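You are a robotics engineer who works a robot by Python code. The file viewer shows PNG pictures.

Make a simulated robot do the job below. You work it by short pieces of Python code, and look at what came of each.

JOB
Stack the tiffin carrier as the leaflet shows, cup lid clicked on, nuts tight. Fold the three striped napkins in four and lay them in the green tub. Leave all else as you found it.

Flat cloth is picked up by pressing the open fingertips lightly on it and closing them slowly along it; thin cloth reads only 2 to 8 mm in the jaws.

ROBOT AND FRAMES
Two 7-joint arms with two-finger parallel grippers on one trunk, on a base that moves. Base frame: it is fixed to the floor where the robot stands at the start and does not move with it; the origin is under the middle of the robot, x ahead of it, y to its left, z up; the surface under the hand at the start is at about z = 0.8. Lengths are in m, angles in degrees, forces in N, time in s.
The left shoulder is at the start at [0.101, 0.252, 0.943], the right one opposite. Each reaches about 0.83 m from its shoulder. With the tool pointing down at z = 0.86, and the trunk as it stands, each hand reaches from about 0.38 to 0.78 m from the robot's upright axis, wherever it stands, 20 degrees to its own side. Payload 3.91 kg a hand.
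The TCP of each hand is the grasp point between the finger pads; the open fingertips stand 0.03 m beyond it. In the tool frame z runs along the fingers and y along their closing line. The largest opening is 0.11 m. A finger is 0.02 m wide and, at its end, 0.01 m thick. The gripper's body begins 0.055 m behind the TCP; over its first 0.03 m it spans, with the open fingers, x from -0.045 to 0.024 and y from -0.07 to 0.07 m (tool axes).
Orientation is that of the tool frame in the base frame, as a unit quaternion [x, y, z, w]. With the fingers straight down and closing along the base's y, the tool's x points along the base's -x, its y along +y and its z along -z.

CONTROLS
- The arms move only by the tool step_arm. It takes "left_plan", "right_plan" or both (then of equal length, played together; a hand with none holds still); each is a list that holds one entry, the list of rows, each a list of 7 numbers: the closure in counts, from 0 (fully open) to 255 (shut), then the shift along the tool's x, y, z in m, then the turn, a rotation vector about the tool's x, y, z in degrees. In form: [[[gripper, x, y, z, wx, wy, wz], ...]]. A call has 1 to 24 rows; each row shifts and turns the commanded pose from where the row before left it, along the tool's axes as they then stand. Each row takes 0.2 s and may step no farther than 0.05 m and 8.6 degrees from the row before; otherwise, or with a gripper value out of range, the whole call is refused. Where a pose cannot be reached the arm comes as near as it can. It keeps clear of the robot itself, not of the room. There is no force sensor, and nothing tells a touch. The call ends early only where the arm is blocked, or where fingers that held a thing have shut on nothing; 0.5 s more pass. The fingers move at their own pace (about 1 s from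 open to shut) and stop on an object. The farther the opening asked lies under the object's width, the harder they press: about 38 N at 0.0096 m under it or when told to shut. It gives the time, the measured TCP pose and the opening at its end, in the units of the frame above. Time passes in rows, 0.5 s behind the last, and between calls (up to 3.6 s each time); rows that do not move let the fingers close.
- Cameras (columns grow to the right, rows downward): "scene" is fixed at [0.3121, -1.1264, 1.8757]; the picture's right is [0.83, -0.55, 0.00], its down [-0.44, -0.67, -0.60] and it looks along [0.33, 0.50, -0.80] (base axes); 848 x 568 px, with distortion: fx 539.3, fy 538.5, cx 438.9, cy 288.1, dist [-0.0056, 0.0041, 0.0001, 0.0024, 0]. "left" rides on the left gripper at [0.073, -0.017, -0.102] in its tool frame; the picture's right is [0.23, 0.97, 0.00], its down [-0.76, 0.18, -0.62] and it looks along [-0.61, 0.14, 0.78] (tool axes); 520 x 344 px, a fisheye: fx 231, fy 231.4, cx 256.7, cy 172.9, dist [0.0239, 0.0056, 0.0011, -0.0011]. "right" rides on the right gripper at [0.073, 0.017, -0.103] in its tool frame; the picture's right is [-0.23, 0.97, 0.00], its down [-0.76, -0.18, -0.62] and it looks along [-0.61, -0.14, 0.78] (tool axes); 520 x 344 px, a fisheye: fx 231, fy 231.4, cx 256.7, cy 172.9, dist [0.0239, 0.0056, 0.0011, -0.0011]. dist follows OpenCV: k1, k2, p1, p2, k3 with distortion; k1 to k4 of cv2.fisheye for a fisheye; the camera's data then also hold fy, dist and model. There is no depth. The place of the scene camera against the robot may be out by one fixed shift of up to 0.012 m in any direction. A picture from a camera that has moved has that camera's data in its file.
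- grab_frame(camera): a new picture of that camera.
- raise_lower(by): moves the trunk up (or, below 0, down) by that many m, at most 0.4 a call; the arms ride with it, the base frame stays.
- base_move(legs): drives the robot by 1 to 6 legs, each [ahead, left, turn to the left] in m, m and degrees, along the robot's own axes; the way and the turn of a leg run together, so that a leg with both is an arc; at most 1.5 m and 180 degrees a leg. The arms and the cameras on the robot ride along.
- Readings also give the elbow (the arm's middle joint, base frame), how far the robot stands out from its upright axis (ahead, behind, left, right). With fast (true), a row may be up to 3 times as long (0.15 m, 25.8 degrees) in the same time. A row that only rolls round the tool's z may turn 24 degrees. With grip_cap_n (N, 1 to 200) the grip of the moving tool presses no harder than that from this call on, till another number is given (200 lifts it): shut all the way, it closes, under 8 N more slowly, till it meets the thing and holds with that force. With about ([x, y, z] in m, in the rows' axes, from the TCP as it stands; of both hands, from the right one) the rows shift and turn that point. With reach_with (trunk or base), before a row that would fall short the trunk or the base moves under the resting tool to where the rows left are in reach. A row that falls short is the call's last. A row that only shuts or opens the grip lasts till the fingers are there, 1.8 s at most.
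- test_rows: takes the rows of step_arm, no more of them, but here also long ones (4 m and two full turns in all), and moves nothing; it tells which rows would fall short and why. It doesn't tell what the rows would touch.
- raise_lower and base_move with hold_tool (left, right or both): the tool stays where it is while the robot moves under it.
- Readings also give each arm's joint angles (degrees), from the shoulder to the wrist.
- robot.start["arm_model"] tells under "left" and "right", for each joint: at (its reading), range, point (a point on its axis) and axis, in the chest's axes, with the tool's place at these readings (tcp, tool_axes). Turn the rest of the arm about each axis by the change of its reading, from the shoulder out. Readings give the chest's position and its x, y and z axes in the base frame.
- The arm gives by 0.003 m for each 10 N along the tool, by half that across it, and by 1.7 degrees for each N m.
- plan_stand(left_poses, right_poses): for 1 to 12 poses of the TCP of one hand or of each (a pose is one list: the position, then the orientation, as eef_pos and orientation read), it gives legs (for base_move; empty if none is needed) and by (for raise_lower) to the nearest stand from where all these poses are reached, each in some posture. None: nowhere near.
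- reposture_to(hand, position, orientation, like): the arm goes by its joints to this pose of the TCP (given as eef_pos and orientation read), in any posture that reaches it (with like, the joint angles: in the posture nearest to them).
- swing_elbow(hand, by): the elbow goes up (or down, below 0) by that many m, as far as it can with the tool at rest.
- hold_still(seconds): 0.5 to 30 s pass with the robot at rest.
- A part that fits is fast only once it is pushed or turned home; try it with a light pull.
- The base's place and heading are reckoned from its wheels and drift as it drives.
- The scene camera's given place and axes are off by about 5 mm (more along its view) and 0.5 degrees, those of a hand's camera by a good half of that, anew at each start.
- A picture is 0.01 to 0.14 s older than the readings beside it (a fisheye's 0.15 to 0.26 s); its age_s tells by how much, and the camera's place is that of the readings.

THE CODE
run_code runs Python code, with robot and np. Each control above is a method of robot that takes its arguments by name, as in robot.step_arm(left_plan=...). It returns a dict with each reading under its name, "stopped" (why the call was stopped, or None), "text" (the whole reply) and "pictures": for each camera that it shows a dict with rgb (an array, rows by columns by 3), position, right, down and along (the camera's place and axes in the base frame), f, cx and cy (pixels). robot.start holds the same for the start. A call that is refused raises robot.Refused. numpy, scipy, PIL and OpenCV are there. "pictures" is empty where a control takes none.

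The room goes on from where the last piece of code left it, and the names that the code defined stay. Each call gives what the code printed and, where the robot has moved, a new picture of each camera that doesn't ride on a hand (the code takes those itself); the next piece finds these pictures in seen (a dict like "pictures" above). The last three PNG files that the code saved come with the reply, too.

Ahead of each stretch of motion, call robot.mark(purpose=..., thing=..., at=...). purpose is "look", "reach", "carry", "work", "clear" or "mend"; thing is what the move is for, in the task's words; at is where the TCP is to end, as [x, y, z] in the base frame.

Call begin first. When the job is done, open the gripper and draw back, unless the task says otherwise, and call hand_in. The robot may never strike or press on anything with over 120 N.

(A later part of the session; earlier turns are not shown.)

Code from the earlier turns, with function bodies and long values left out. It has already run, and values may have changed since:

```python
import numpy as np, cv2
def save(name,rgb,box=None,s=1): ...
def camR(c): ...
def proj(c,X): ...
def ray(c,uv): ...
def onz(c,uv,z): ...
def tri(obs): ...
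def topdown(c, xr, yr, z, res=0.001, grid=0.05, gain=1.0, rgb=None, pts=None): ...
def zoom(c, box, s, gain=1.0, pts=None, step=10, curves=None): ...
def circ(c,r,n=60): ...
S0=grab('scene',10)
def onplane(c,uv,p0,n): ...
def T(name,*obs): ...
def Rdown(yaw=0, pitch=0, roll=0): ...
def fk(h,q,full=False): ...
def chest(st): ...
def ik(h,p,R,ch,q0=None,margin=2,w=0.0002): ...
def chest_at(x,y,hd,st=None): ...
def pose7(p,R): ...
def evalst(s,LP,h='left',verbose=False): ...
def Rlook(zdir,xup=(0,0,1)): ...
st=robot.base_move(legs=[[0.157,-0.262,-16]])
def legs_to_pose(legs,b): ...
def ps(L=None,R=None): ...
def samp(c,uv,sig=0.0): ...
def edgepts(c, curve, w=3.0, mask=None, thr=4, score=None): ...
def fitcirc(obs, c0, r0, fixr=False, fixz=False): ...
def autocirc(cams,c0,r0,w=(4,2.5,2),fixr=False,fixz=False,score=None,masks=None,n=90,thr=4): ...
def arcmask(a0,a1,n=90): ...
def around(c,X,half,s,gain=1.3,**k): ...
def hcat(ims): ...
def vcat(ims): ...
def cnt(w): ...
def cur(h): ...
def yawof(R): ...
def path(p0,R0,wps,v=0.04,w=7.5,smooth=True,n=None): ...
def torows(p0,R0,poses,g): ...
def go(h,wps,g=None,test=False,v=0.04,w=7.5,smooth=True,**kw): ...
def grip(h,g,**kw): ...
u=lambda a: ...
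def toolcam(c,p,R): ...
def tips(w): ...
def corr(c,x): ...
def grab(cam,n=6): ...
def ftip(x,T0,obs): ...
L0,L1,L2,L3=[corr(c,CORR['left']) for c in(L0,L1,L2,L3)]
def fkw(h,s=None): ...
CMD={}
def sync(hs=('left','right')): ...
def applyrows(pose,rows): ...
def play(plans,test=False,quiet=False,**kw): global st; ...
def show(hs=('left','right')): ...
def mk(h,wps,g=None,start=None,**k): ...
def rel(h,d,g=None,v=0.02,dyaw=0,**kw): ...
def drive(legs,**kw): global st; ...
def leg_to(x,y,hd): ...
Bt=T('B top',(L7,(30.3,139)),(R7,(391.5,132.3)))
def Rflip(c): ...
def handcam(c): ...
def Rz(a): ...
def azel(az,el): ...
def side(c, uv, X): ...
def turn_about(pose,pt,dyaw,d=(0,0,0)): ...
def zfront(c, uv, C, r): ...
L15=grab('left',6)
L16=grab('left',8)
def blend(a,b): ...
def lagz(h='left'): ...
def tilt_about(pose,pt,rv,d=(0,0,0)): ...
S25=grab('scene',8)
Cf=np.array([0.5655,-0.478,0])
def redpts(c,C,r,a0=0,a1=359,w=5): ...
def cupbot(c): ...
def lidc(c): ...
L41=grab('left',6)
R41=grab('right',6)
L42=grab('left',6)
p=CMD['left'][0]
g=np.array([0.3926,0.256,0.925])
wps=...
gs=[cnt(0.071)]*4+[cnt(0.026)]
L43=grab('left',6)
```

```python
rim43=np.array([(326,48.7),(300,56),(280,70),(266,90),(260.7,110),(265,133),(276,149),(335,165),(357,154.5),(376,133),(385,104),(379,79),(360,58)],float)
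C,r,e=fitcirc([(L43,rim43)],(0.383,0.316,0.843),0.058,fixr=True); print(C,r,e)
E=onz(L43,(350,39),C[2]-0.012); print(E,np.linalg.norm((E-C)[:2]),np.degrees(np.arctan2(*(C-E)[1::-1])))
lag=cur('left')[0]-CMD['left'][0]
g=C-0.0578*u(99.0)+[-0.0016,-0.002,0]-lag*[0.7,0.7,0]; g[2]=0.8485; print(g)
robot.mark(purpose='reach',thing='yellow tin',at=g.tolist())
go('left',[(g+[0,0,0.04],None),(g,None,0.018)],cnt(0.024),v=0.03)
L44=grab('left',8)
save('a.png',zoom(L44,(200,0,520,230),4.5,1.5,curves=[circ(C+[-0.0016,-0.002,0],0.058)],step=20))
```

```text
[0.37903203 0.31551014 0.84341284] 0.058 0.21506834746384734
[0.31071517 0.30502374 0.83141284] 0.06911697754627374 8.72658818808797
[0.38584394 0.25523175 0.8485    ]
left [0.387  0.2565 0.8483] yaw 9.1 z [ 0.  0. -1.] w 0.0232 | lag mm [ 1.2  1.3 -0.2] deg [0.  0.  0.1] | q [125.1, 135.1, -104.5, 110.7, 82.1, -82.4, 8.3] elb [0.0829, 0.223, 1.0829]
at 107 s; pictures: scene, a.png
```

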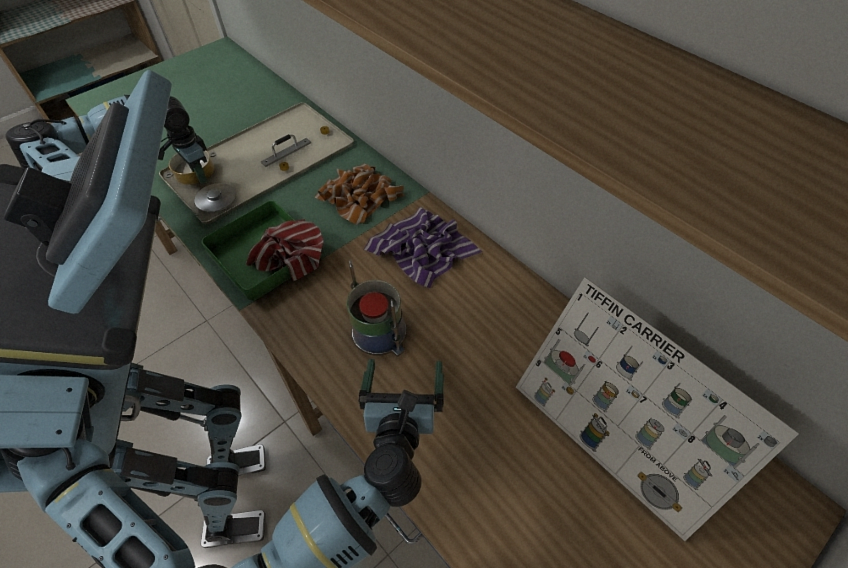

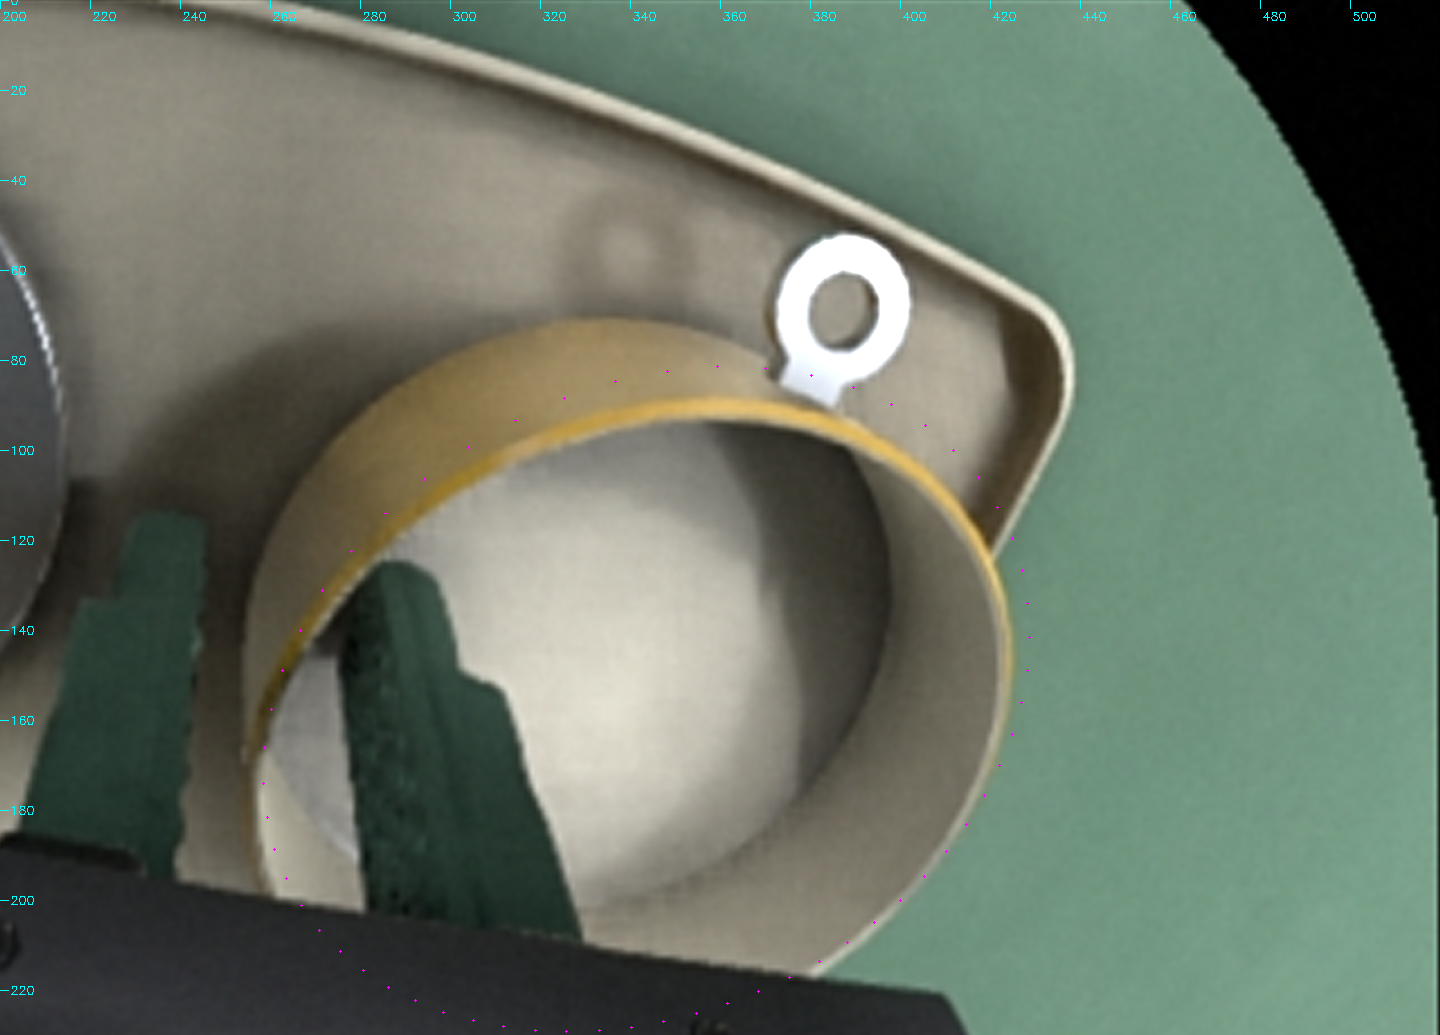

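```python
rim44=np.array([(358,88),(330,92),(300,105),(275,128),(257,157),(254.8,180),(390,210),(409,191),(421,168),(425.3,145),(417,116),(398,98)],float)
C,r,e=fitcirc([(L44,rim44)],(0.383,0.316,0.843),0.058,fixr=True); print(C,r,e)
E=onz(L44,(387.3,69),C[2]-0.012); print(E,np.linalg.norm((E-C)[:2]),np.degrees(np.arctan2(*(C-E)[1::-1])))
lag=cur('left')[0]-CMD['left'][0]
g=C-0.0578*u(99.0)-lag*[1,1,0]; g[2]=CMD['left'][0][2]; print(g)
go('left',[(g,None)],cnt(0.018),v=0.004)
grip('left',255)
L45=grab('left',6)
p=CMD['left'][0]
tp=np.array([0.5088,-0.4852,1.075])
wps=[(p+[0,0,0.06],None,0.03),((0.50,0.03,1.03),Rdown(-15),0.045),((0.52,-0.38,1.09),Rdown(-70),0.045),(tp,Rdown(-80.7),0.025),(tp-[0,0,0.043],None,0.015)]
robot.mark(purpose='carry',thing='yellow tin',at=(tp-[0,0,0.043]).tolist())
if st['left_gripper_width']>0.002: go('left',wps,255)
L46=grab('left',6); R46=grab('right',6)
save('a.png',hcat([zoom(L46,(350,30,420,100),10,1.6),zoom(R46,(190,35,250,105),10,1.8)]))
```

```text
[0.38135706 0.31252536 0.84468158] 0.058 0.16981336958359838
[0.31321655 0.30146283 0.83268158] 0.06903266277046355 9.221439939900772
[0.38924291 0.25416872 0.8485    ]
left [0.3908 0.2555 0.8483] yaw 8.9 z [ 0.  0. -1.] w 0.0179 | lag mm [ 1.6  1.3 -0.2] deg [ 0.   0.  -0.1] | q [125.1, 134.4, -104.6, 110.5, 82.2, -82.4, 8.7] elb [0.087, 0.224, 1.0831]
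left [0.3908 0.2554 0.8483] yaw 9.1 z [ 0.    -0.002 -1.   ] w 0.0034 | lag mm [ 1.6  1.2 -0.2] deg [-0.1 -0.   0.1] | q [125.1, 134.4, -104.6, 110.5, 82.3, -82.4, 8.7] elb [0.087, 0.224, 1.0831]
left [ 0.5086 -0.4845  1.0319] yaw -80.6 z [-0.     0.003 -1.   ] w 0.0034 | lag mm [-0.2  0.7 -0.1] deg [0.2 0.  0.1] | q [129.6, 12.4, -86.6, 82.7, 99.9, -97.3, 13.0] elb [0.4991, -0.1802, 1.1791]
at 114 s; pictures: scene, a.png
```

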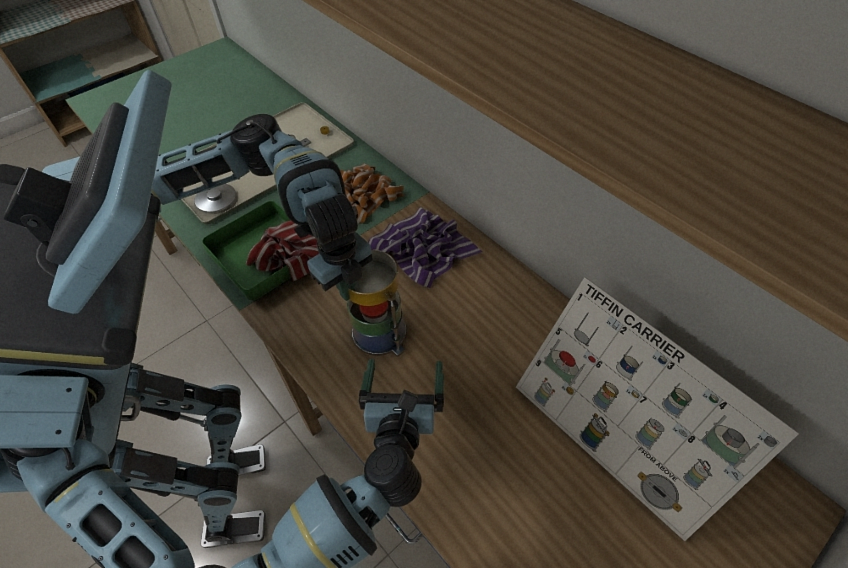

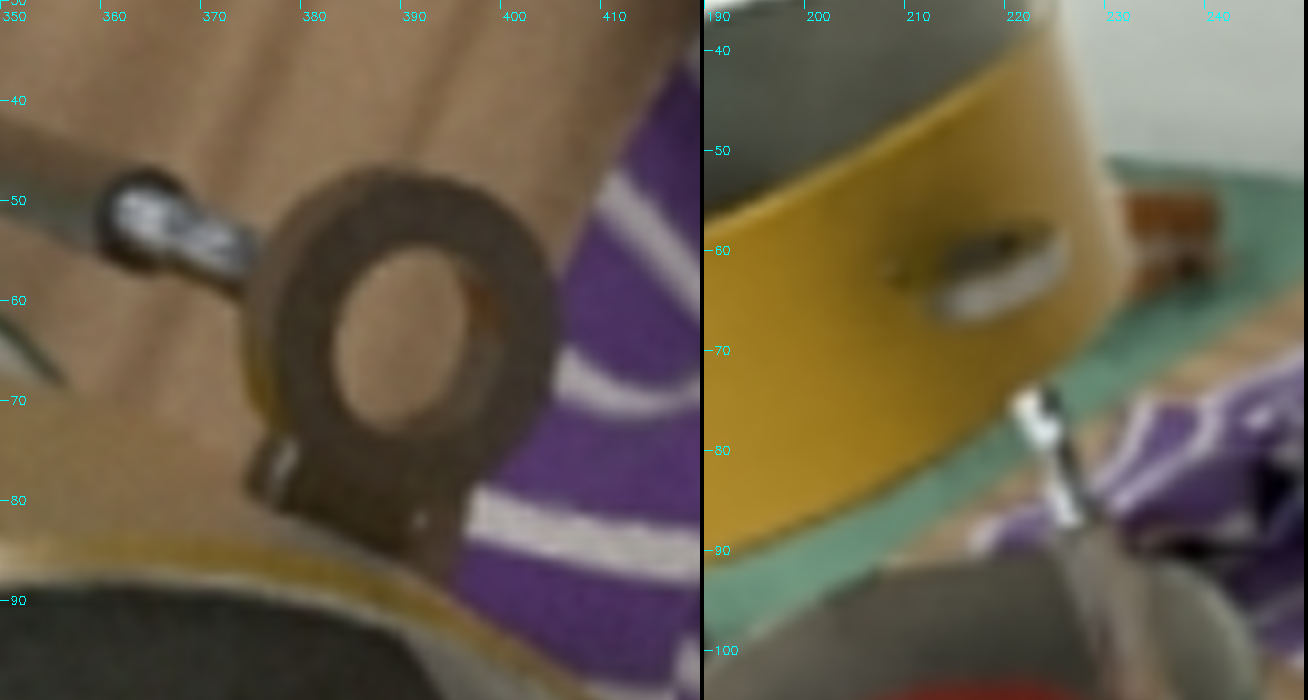

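```python
print(onz(L46,(364.7,52),0.985),onz(L46,(391.5,64),1.017),side(R46,(218.2,60.3),Bt),side(R46,(223.5,73.5),Bt))
tg=turn_about(CMD['left'],(0.551,-0.4075,1.0),0.3,(-0.0003,-0.0004,0))
go('left',[((tg[0][0],tg[0][1],1.022),tg[1],0.006),((tg[0][0],tg[0][1],1.003),None,0.006)])
L47=grab('left',6); R47=grab('right',6)
save('a.png',hcat([zoom(L47,(360,35,420,95),13,2.0),zoom(R47,(200,60,250,110),14,1.8)]))
```

```text
[ 0.55042856 -0.40727714  0.985     ] [ 0.55294598 -0.40663511  1.017     ] (3.5, 1.022) (4.3, 1.004)
left [ 0.5089 -0.485   1.0032] yaw -80.6 z [-0.     0.003 -1.   ] w 0.0034 | lag mm [-0.   0.8  0.2] deg [ 0.2  0.  -0.2] | q [127.6, 12.9, -88.7, 84.2, 98.4, -94.3, 13.5] elb [0.5021, -0.1781, 1.1671]
at 116 s; pictures: scene, a.png
```

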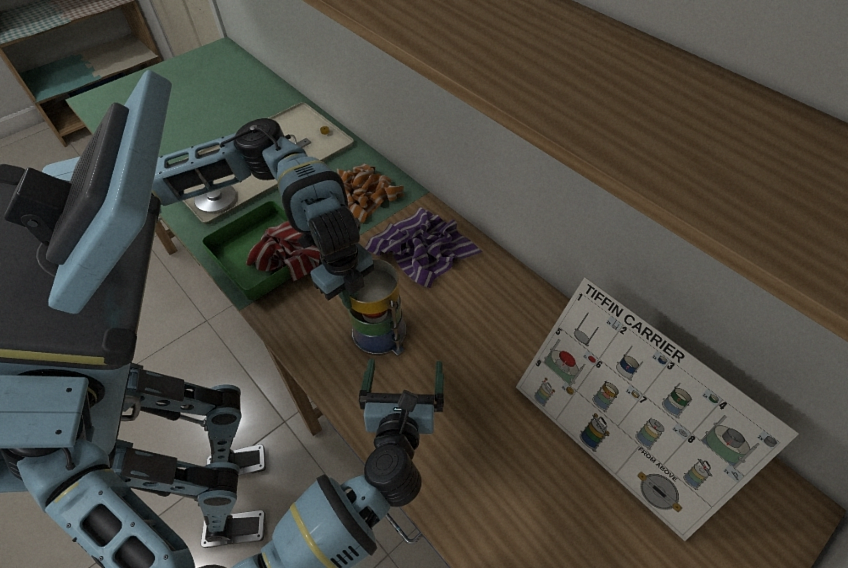

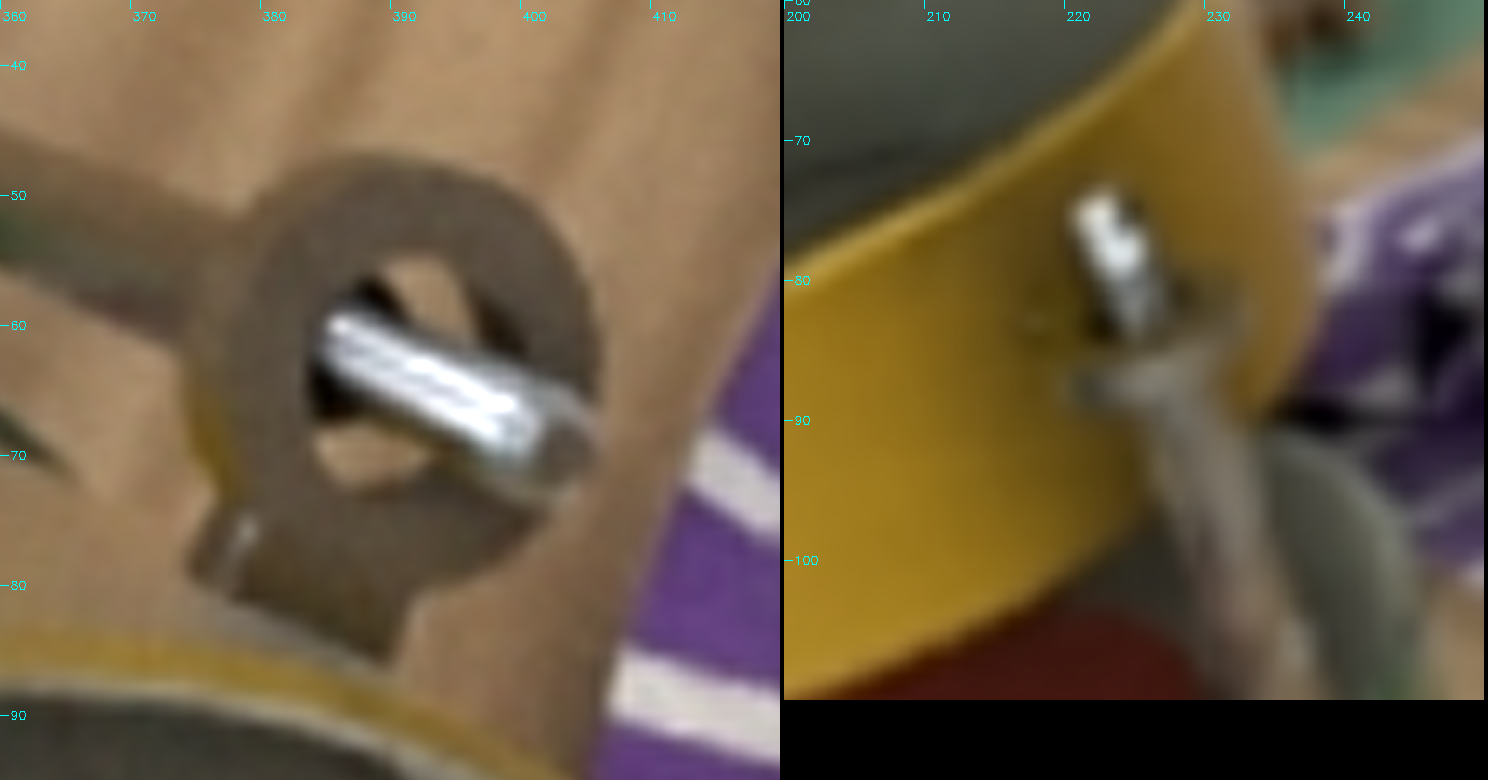

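```python
robot.mark(purpose='carry',thing='yellow tin',at=[0.509,-0.4855,0.968])
rel('left',(0,0,-0.008),v=0.004)
if lagz()<0.0015:
    rel('left',(0,0,-0.007),v=0.005)
if lagz()<0.0015:
    p=CMD['left'][0]
    go('left',[((p[0],p[1],0.971),None,0.006)])
R48=grab('right',6); L48=grab('left',6)
save('a.png',hcat([zoom(R48,(150,50,280,190),5,1.8),zoom(L48,(260,10,450,200),3.5,1.8,step=20)]))
```

```text
left [ 0.5089 -0.485   0.9953] yaw -80.6 z [-0.     0.003 -1.   ] w 0.0034 | lag mm [-0.   0.8  0.3] deg [ 0.2  0.  -0.2] | q [126.8, 13.0, -89.0, 84.5, 97.7, -93.8, 13.7] elb [0.5019, -0.178, 1.1622]
left [ 0.509  -0.485   0.9882] yaw -80.6 z [-0.003  0.003 -1.   ] w 0.0034 | lag mm [0.1 0.8 0.2] deg [ 0.1  0.2 -0.2] | q [126.2, 13.1, -89.3, 84.7, 97.2, -93.2, 13.8] elb [0.503, -0.178, 1.1579]
left [ 0.5091 -0.4852  0.9711] yaw -80.6 z [-0.     0.003 -1.   ] w 0.0034 | lag mm [0.2 0.6 0.1] deg [ 0.2  0.  -0.2] | q [124.5, 13.2, -90.0, 85.2, 95.7, -92.0, 14.0] elb [0.5041, -0.1781, 1.149]
at 119 s; pictures: scene, a.png
```

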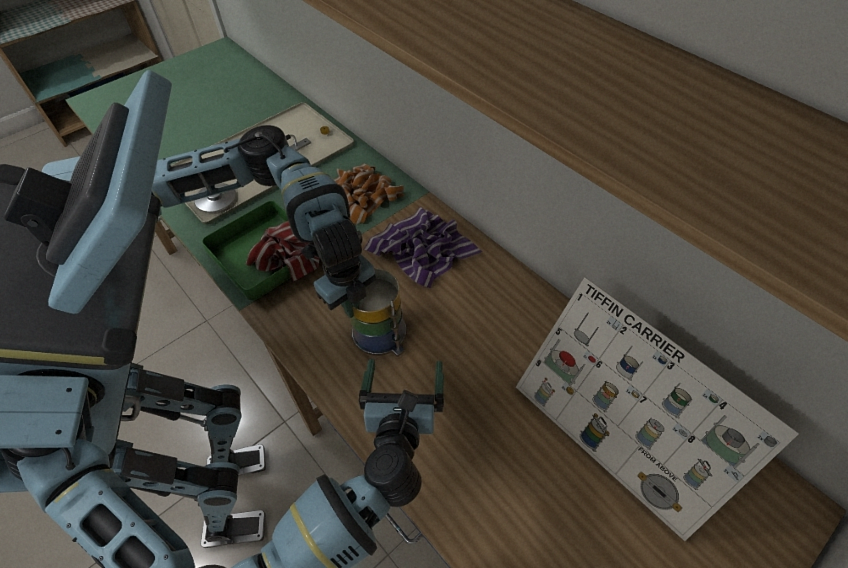

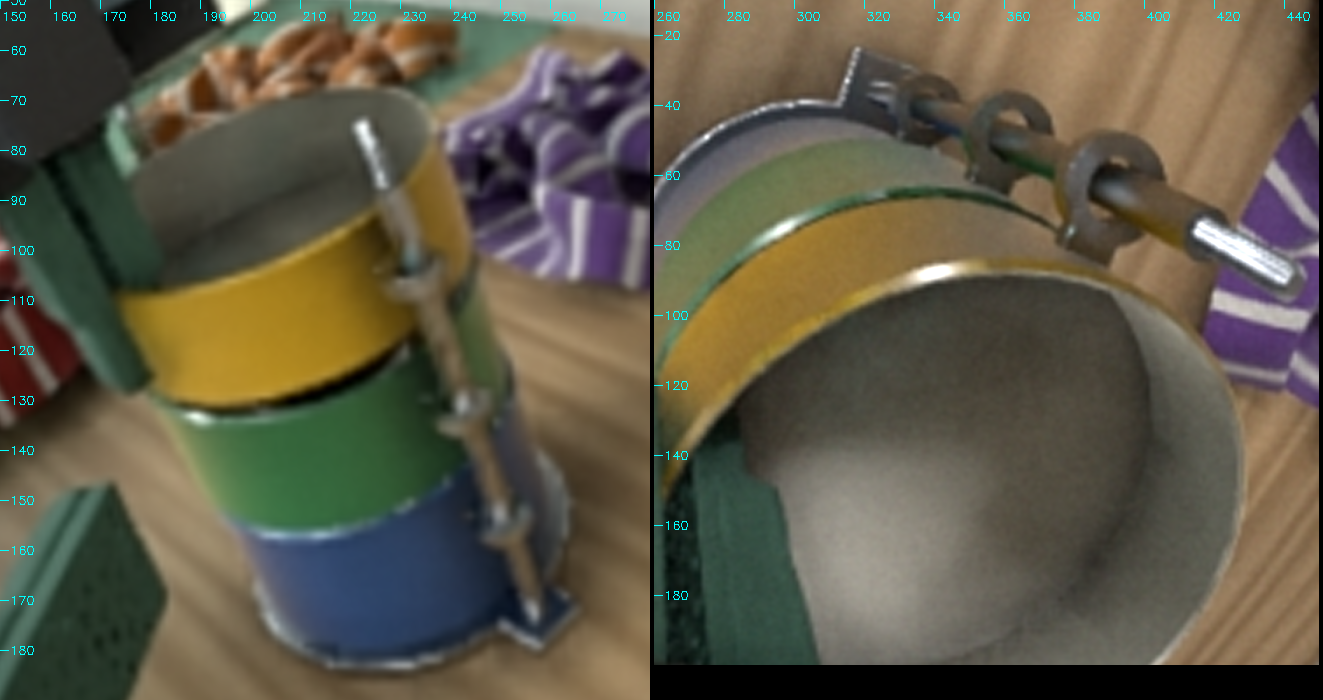

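```python
rel('left',(0,0,-0.008),v=0.004)
if lagz()<0.002: rel('left',(0,0,-0.003),v=0.004,smooth=False)
R49=grab('right',6); L49=grab('left',6)
save('a.png',hcat([zoom(R49,(150,50,280,190),5,1.8),zoom(L49,(260,10,450,200),3.5,1.8,step=20)]))
```

```text
left [ 0.5086 -0.4856  0.9677] yaw -80.6 z [ 0.006  0.013 -1.   ] w 0.0034 | lag mm [-0.3  0.2  4.7] deg [ 0.8 -0.3 -0.2] | q [124.4, 12.8, -90.4, 85.0, 95.2, -92.2, 14.2] elb [0.504, -0.18, 1.147]
at 120 s; pictures: scene, a.png
```

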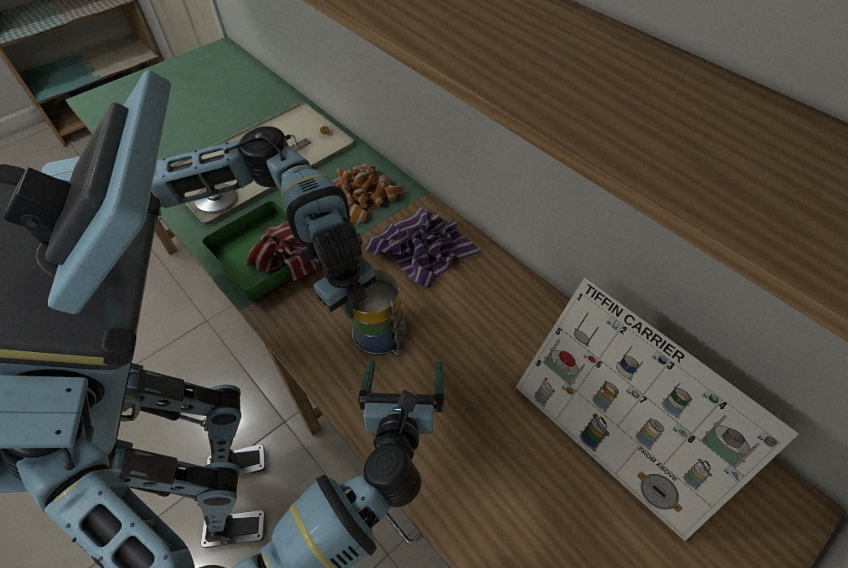

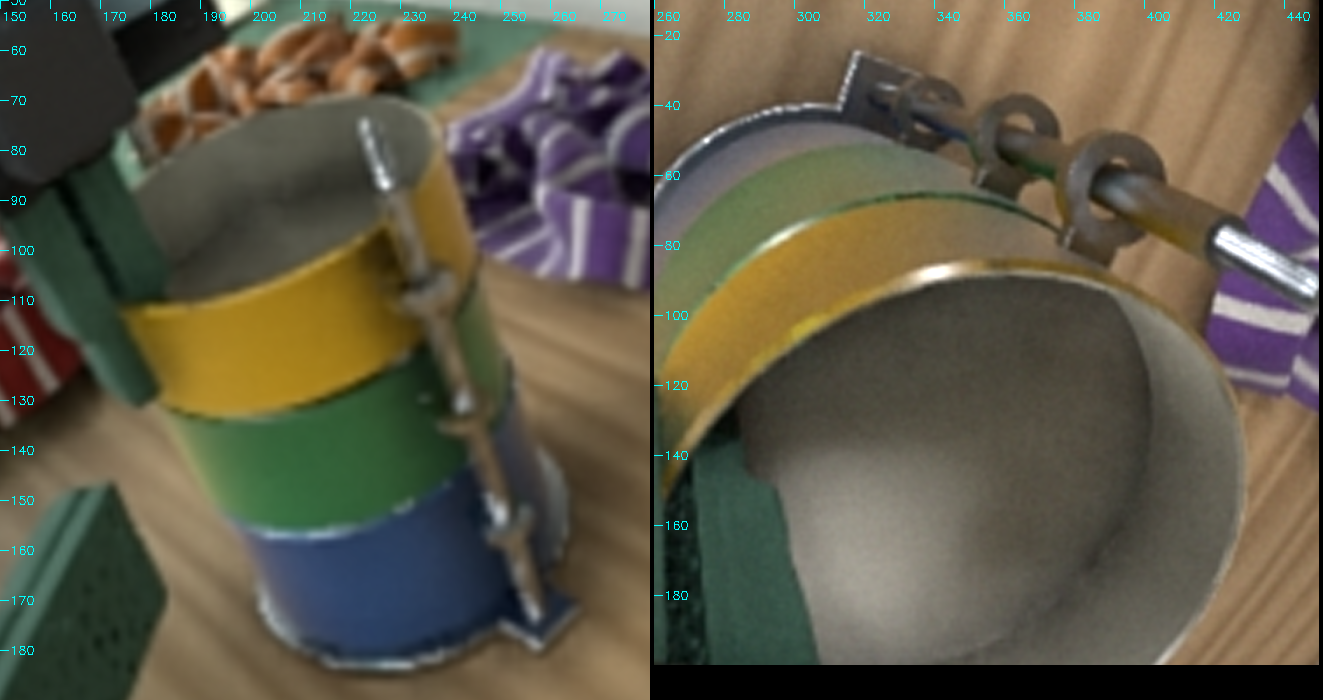

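```python
rel('left',(-0.0002,0.0012,0.002),v=0.003)
p=CMD['left'][0]
robot.mark(purpose='clear',thing='yellow tin',at=[p[0],p[1],1.06])
play({'left':[[cnt(0.026),0,0,-0.002,0,0,0],[cnt(0.026),0,0,0,0,0,0]]},quiet=True)
go('left',[((p[0],p[1],1.06),None)])
L50=grab('left',8); R50=grab('right',8); S50=grab('scene',8)
print(zfront(R50,(228,183),Cf,0.063),zfront(R50,(215,157),Cf,0.058),zfront(R50,(203,133.5),Cf,0.058))
save('a.png',hcat([zoom(R50,(150,50,280,190),6,1.8),zoom(L50,(230,10,410,190),4.5,1.8,step=20)]))
```

```text
left [ 0.5084 -0.4849  0.9681] yaw -80.7 z [ 0.005  0.009 -1.   ] w 0.0034 | lag mm [-0.3 -0.3  3.1] deg [ 0.5 -0.3 -0.3] | q [124.3, 13.1, -90.3, 85.4, 95.2, -92.0, 14.2] elb [0.504, -0.1782, 1.1469]
left [ 0.5087 -0.4839  1.0606] yaw -80.8 z [ 0.001  0.002 -1.   ] w 0.0262 | lag mm [-0.   0.7  0.6] deg [ 0.1 -0.1 -0.4] | q [131.7, 12.0, -84.8, 81.0, 101.5, -99.8, 12.3] elb [0.495, -0.1808, 1.1931]
[ 0.5257 -0.5268  0.8155] [ 0.5277 -0.522   0.8774] [ 0.5277 -0.522   0.927 ]
at 122 s; pictures: scene, a.png
```

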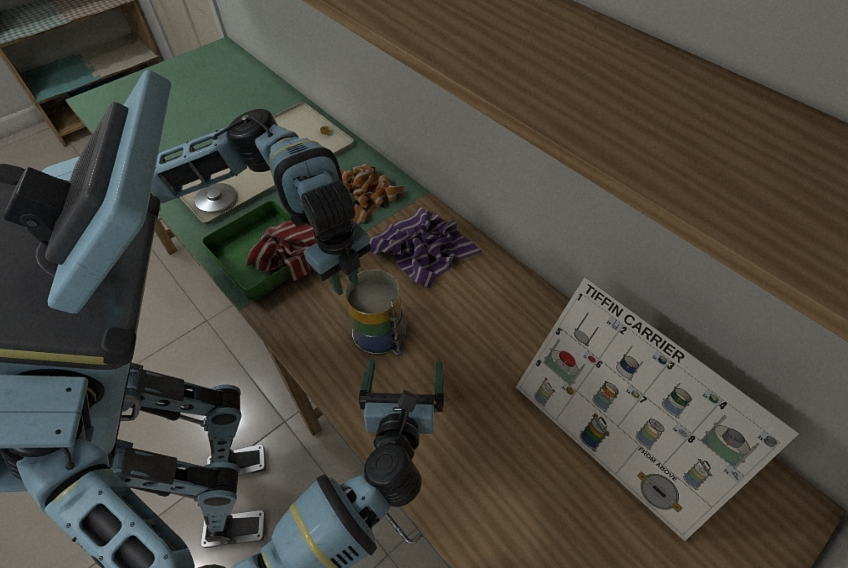

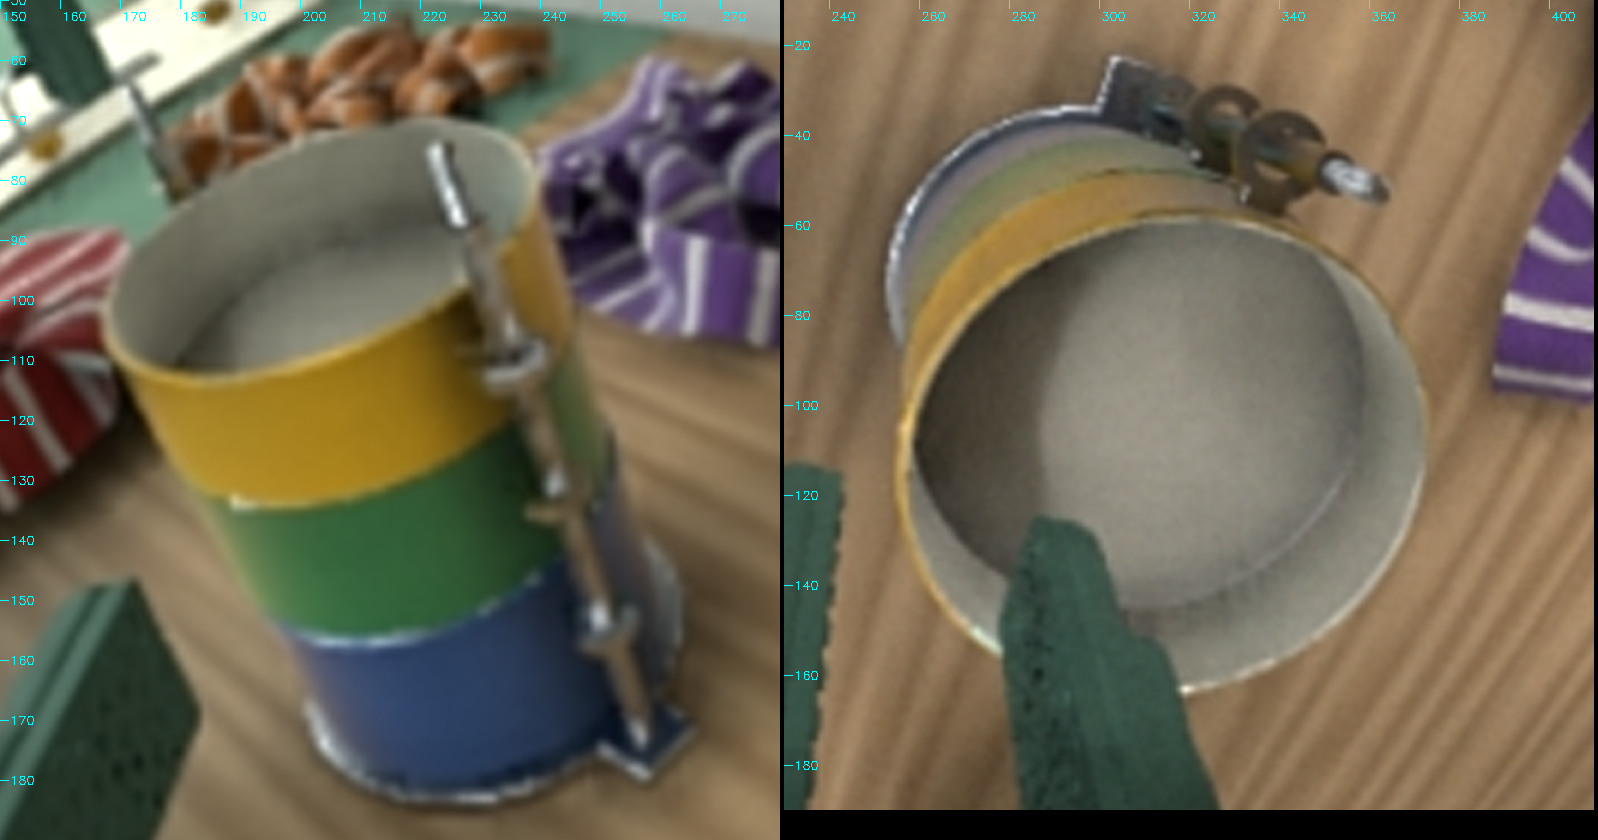

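```python
rim50=np.array([(319,56),(295,61),(272,75),(258,95),(254.5,113),(260,137),(272,152),(330,162),(352,151),(367,131),(373,105),(365,78),(345,61)],float)
CY,r,e=fitcirc([(L50,rim50)],(0.565,-0.477,0.966),0.058,fixr=True); print('yellow on stack',CY,r,e)
lid43=np.array([(122.5,55),(130,27),(150,8),(205,13),(226,35),(234,62),(226,90),(205,109),(180,115.5),(150,107),(130,85)],float)
knob43=np.array([(151,65),(157,50),(171,44),(186,52),(190.5,66),(184,81),(170,86),(156,79)],float)
Cs,rs,e=fitcirc([(L43,lid43)],(0.39,0.18,0.811),0.058,fixz=True); print(Cs,rs,e)
for z in (0.82,0.825,0.83): print(fitcirc([(L43,knob43)],(0.39,0.18,z),0.018,fixz=True))
g=np.array([Cs[0]+0.002,Cs[1]-0.002,0.92])
wps=[((0.52,-0.36,1.075),Rdown(-65)),((0.50,-0.03,1.02),Rdown(-25),0.048),(g+[0.02,-0.02,0.03],Rdown(-5),0.045),(g,None,0.025)]
if go('left',wps,cnt(0.06),test=True):
    robot.mark(purpose='reach',thing='steel lid',at=g.tolist())
    go('left',wps,cnt(0.06))
L51=grab('left',6)
save('a.png',zoom(L51,(170,10,370,190),5,1.5,curves=[circ(Cs,rs)],step=20))
```

```text
yellow on stack [ 0.5636147  -0.47775496  0.9681154 ] 0.058 0.4276796126670178
[0.39298382 0.17009163 0.811     ] 0.05680776892277265 0.5047242813541175
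(array([0.39444145, 0.16943062, 0.82      ]), np.float64(0.019869196552596235), 0.2910285156317419)
(array([0.39281674, 0.17082498, 0.825     ]), np.float64(0.01939222100875616), 0.29102828063553643)
(array([0.39119204, 0.17221933, 0.83      ]), np.float64(0.01891524542527651), 0.2910281581885277)
19 rows: every row is in reach
left [0.3956 0.17   0.9194] yaw -5.0 z [ 0.006 -0.004 -1.   ] w 0.0604 | lag mm [ 0.6  1.9 -0.6] deg [-0.2 -0.3 -0. ] | q [123.0, 133.4, -92.9, 127.0, 87.9, -91.9, 11.1] elb [0.092, 0.2271, 1.0992]
at 126 s; pictures: scene, a.png
```

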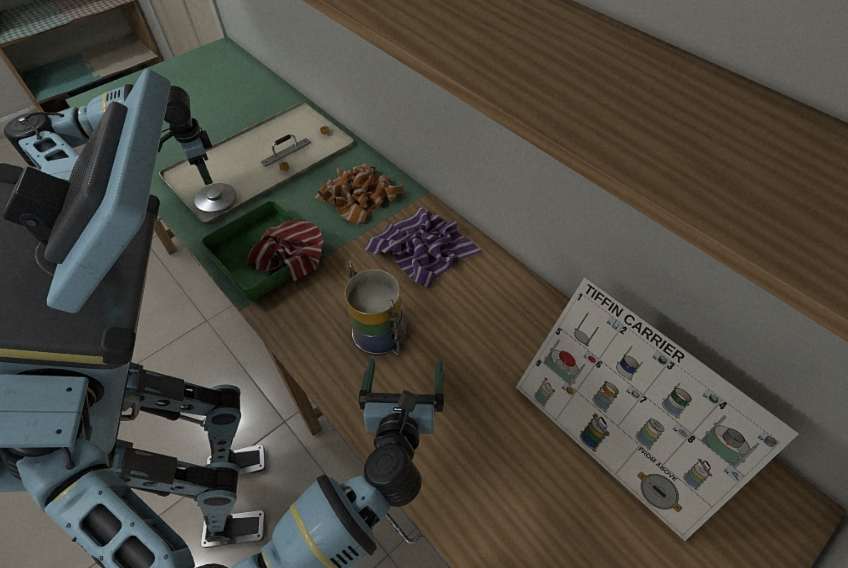

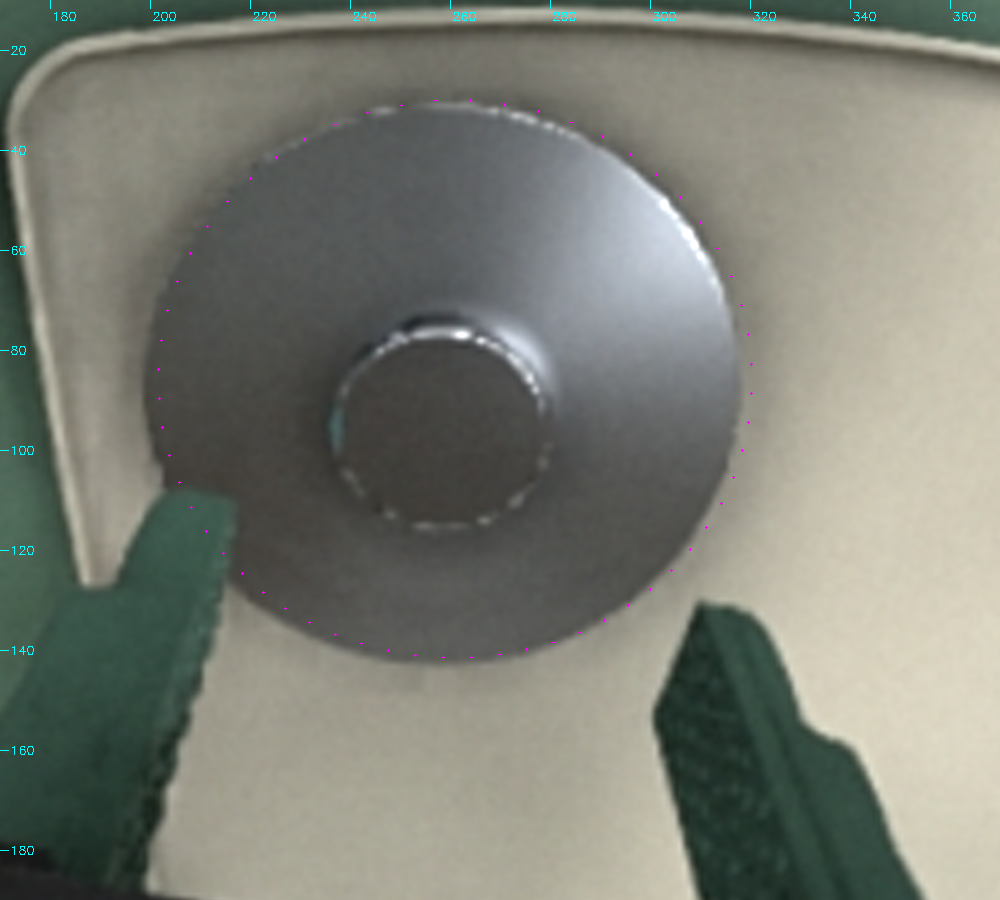

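```python
lid51=np.array([(198.5,85),(205,60),(225,40),(260,30.3),(295,41),(313,62),(318,88),(310,115),(290,135),(260,142.5),(232,136)],float)
knob51=np.array([(236,95),(242,82),(258,75),(274,82),(280,96),(274,110),(258,115.8),(242,110)],float)
print(fitcirc([(L51,lid51),(L43,lid43)],Cs,0.058))
print(fitcirc([(L51,knob51),(L43,knob43)],Cs+[0,0,0.015],0.019))
Cs,rs,e=fitcirc([(L51,lid51)],Cs,0.058,fixr=True); print(Cs,rs,e)
Ck,rk,e=fitcirc([(L51,knob51)],(Cs[0],Cs[1],0.825),0.019,fixz=True); print(Ck,rk,e)
lag=cur('left')[0]-CMD['left'][0]
g=np.array([Ck[0]-lag[0],Ck[1]-lag[1],0.857])
robot.mark(purpose='reach',thing='steel lid',at=[g[0],g[1],0.85])
go('left',[(g+[0,0,0.03],None),(g,None,0.015)],cnt(0.056),v=0.03)
L52=grab('left',6)
save('a.png',zoom(L52,(160,20,380,220),5,1.5,curves=[circ(Cs,rs),circ(Ck,rk)],step=20))
```

```text
(array([0.39521604, 0.16822248, 0.80565533]), np.float64(0.05861100922182338), 0.5744711843070707)
(array([0.39701401, 0.16797628, 0.81523297]), np.float64(0.020385015050931155), 0.6324220234180695)
[0.39453951 0.16794618 0.8091015 ] 0.058 0.3741906821600505
[0.39439835 0.16737736 0.825     ] 0.019656424810853012 0.18210844551695157
left [0.3946 0.1668 0.8571] yaw -5.0 z [-0.    -0.004 -1.   ] w 0.0562 | lag mm [0.8 1.3 0.1] deg [-0.2  0.  -0. ] | q [124.3, 132.9, -105.4, 126.1, 80.4, -83.3, 11.8] elb [0.0941, 0.2271, 1.088]
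at 128 s; pictures: scene, a.png
```

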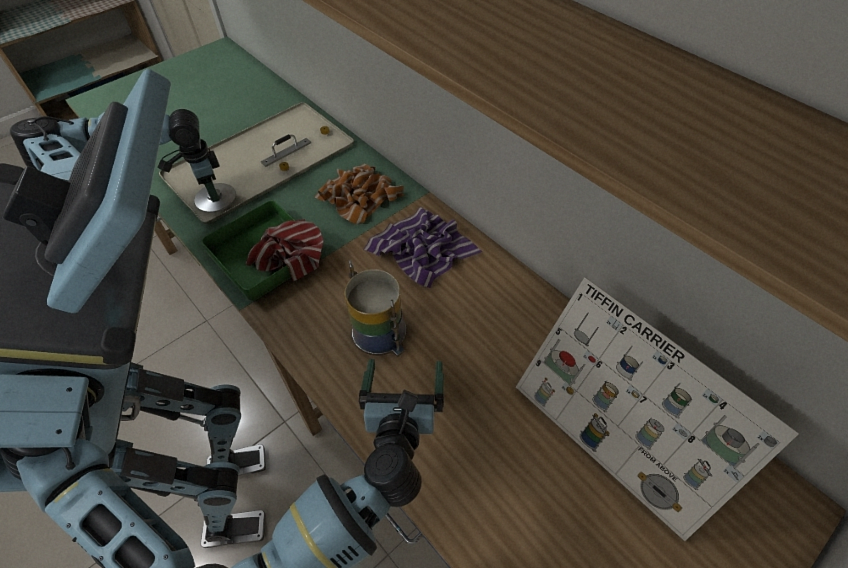

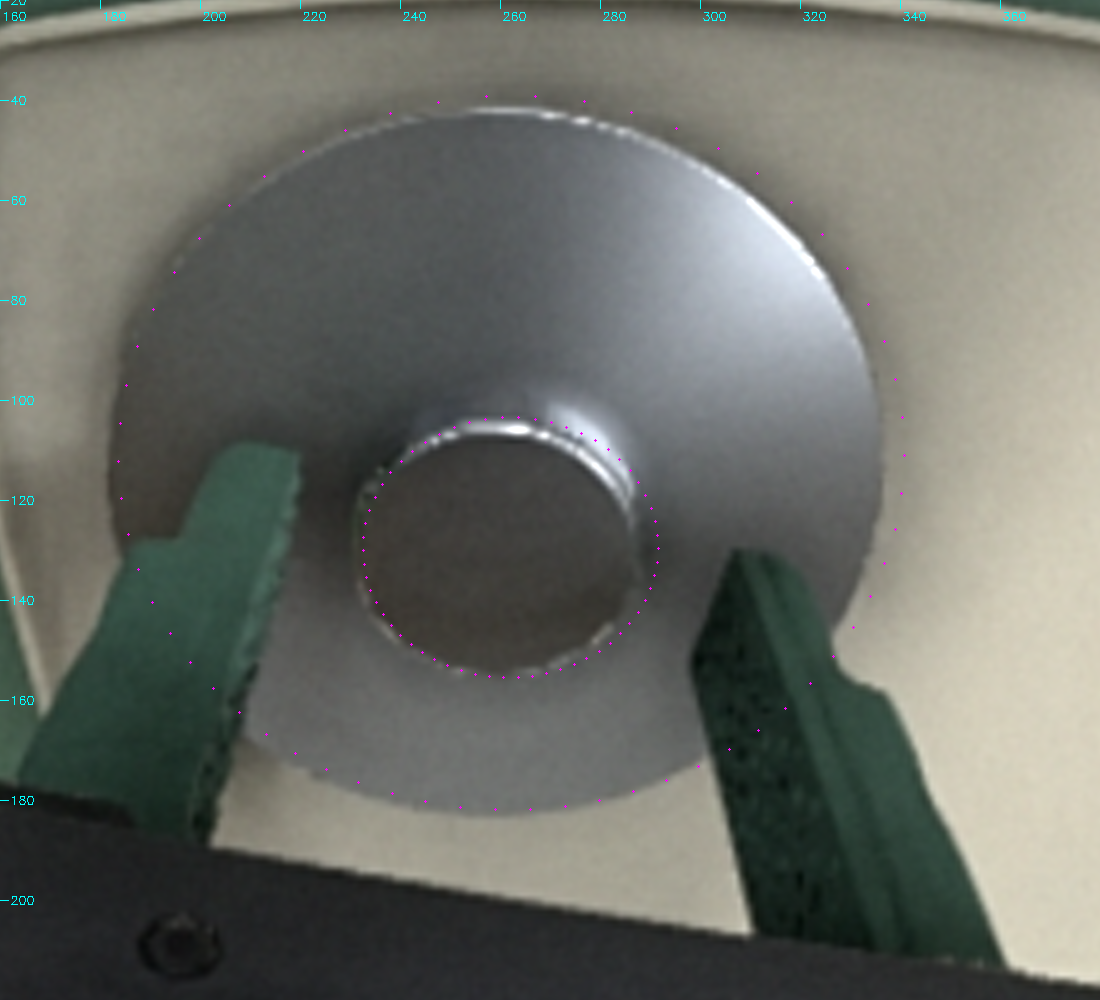

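```python
lid52=np.array([(181.5,115),(186,83),(205,59),(232,45),(260,41),(290,47),(315,63),(332,85),(336.7,108),(333,132),(290,177),(258,183),(225,175)],float)
knob52=np.array([(230.3,129),(236,114),(258,105),(280,113),(288,130),(281,147.5),(259,155.5),(238,147)],float)
Cs,rs,e=fitcirc([(L52,lid52)],Cs,0.058,fixr=True); print(Cs,rs,e)
for z in (0.82,0.824,0.828): print(fitcirc([(L52,knob52)],(Cs[0],Cs[1],z),0.019,fixz=True))
lag=cur('left')[0]-CMD['left'][0]
g=np.array([Cs[0]-lag[0],Cs[1]-lag[1],0.8475])
go('left',[(g,None,0.005)],cnt(0.052))
if lagz()>0.0012: rel('left',(0,0,lagz()+0.0008),smooth=False)
grip('left',cnt(0.02))
L53=grab('left',6)
save('a.png',zoom(L53,(160,20,380,220),5,1.5,step=20))
```

```text
[0.39607044 0.16525431 0.80884982] 0.058 0.29033166684335343
(array([0.39789604, 0.16595934, 0.82      ]), np.float64(0.01994760643264038), 0.12243358292962112)
(array([0.39575493, 0.16562319, 0.824     ]), np.float64(0.019381307534472682), 0.1224336634416725)
(array([0.39361382, 0.16528705, 0.828     ]), np.float64(0.018815008613093005), 0.12243376923858829)
left [0.3968 0.1656 0.8475] yaw -4.9 z [-0.    -0.004 -1.   ] w 0.0524 | lag mm [1.5 1.7 0. ] deg [-0.2  0.   0.1] | q [124.2, 132.2, -107.2, 125.5, 79.4, -81.7, 12.3] elb [0.0989, 0.2281, 1.0872]
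left [0.3963 0.1648 0.8476] yaw -5.0 z [-0.    -0.004 -1.   ] w 0.0388 | lag mm [1.  0.9 0.1] deg [-0.2  0.  -0. ] | q [124.2, 132.2, -107.2, 125.8, 79.4, -81.7, 12.4] elb [0.0979, 0.2281, 1.0881]
at 129 s; pictures: scene, a.png
```

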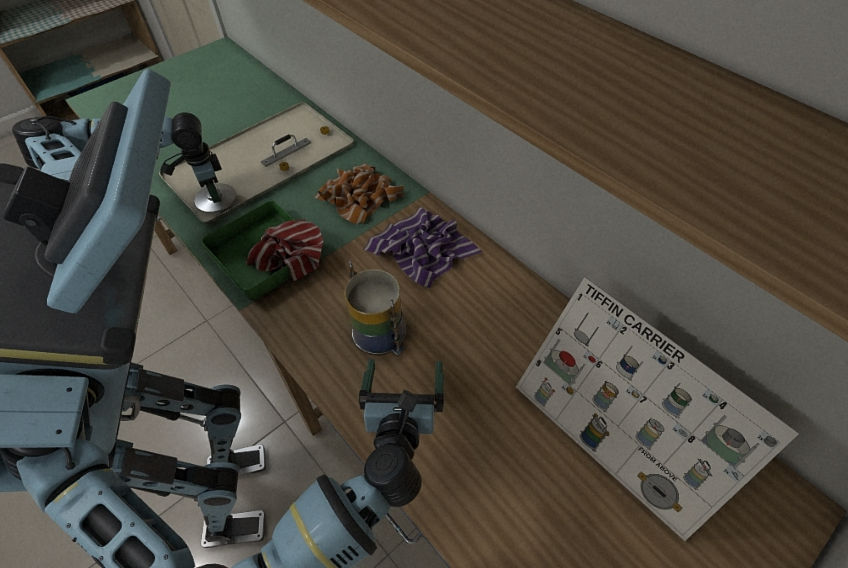

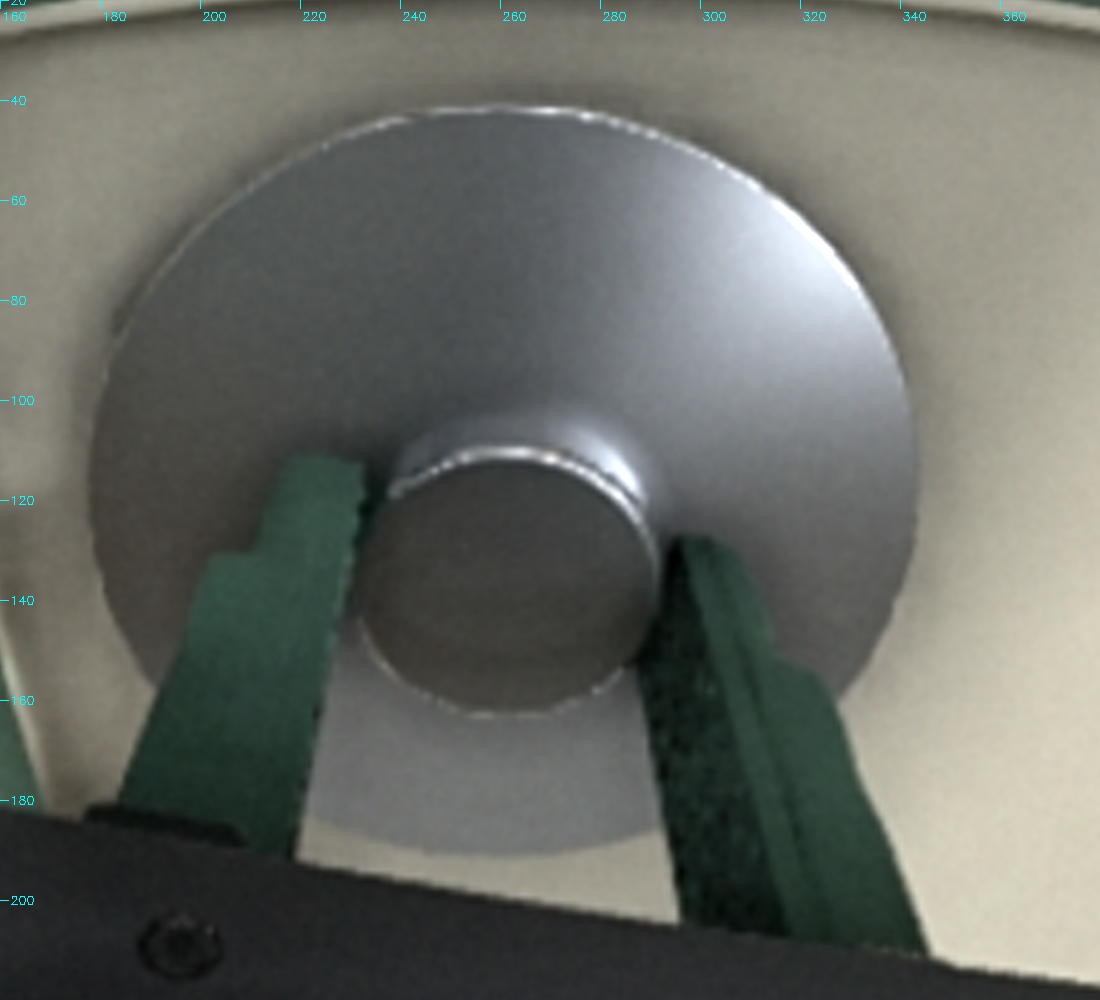

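```python
p=CMD['left'][0]
tp=np.array([0.5643,-0.4779,1.03])
wps=[(p+[0,0,0.07],None,0.03),((0.51,-0.06,1.04),Rdown(-30),0.045),((0.56,-0.35,1.10),Rdown(-58),0.045),((tp[0],tp[1],1.09),Rdown(-62),0.03),(tp,None,0.018)]
robot.mark(purpose='carry',thing='steel lid',at=[tp[0],tp[1],1.007])
go('left',wps)
L54=grab('left',6); R54=grab('right',6)
save('a.png',hcat([zoom(R54,(150,40,270,150),6,1.8),zoom(L54,(160,10,380,210),4,1.8,step=20)]))
```

```text
left [ 0.5648 -0.4774  1.0308] yaw -61.8 z [ 0.002 -0.001 -1.   ] w 0.0388 | lag mm [0.5 0.5 0.8] deg [-0.1 -0.1  0.2] | q [129.9, 12.7, -88.6, 72.8, 99.2, -96.8, 21.3] elb [0.499, -0.1779, 1.1789]
at 135 s; pictures: scene, a.png
```

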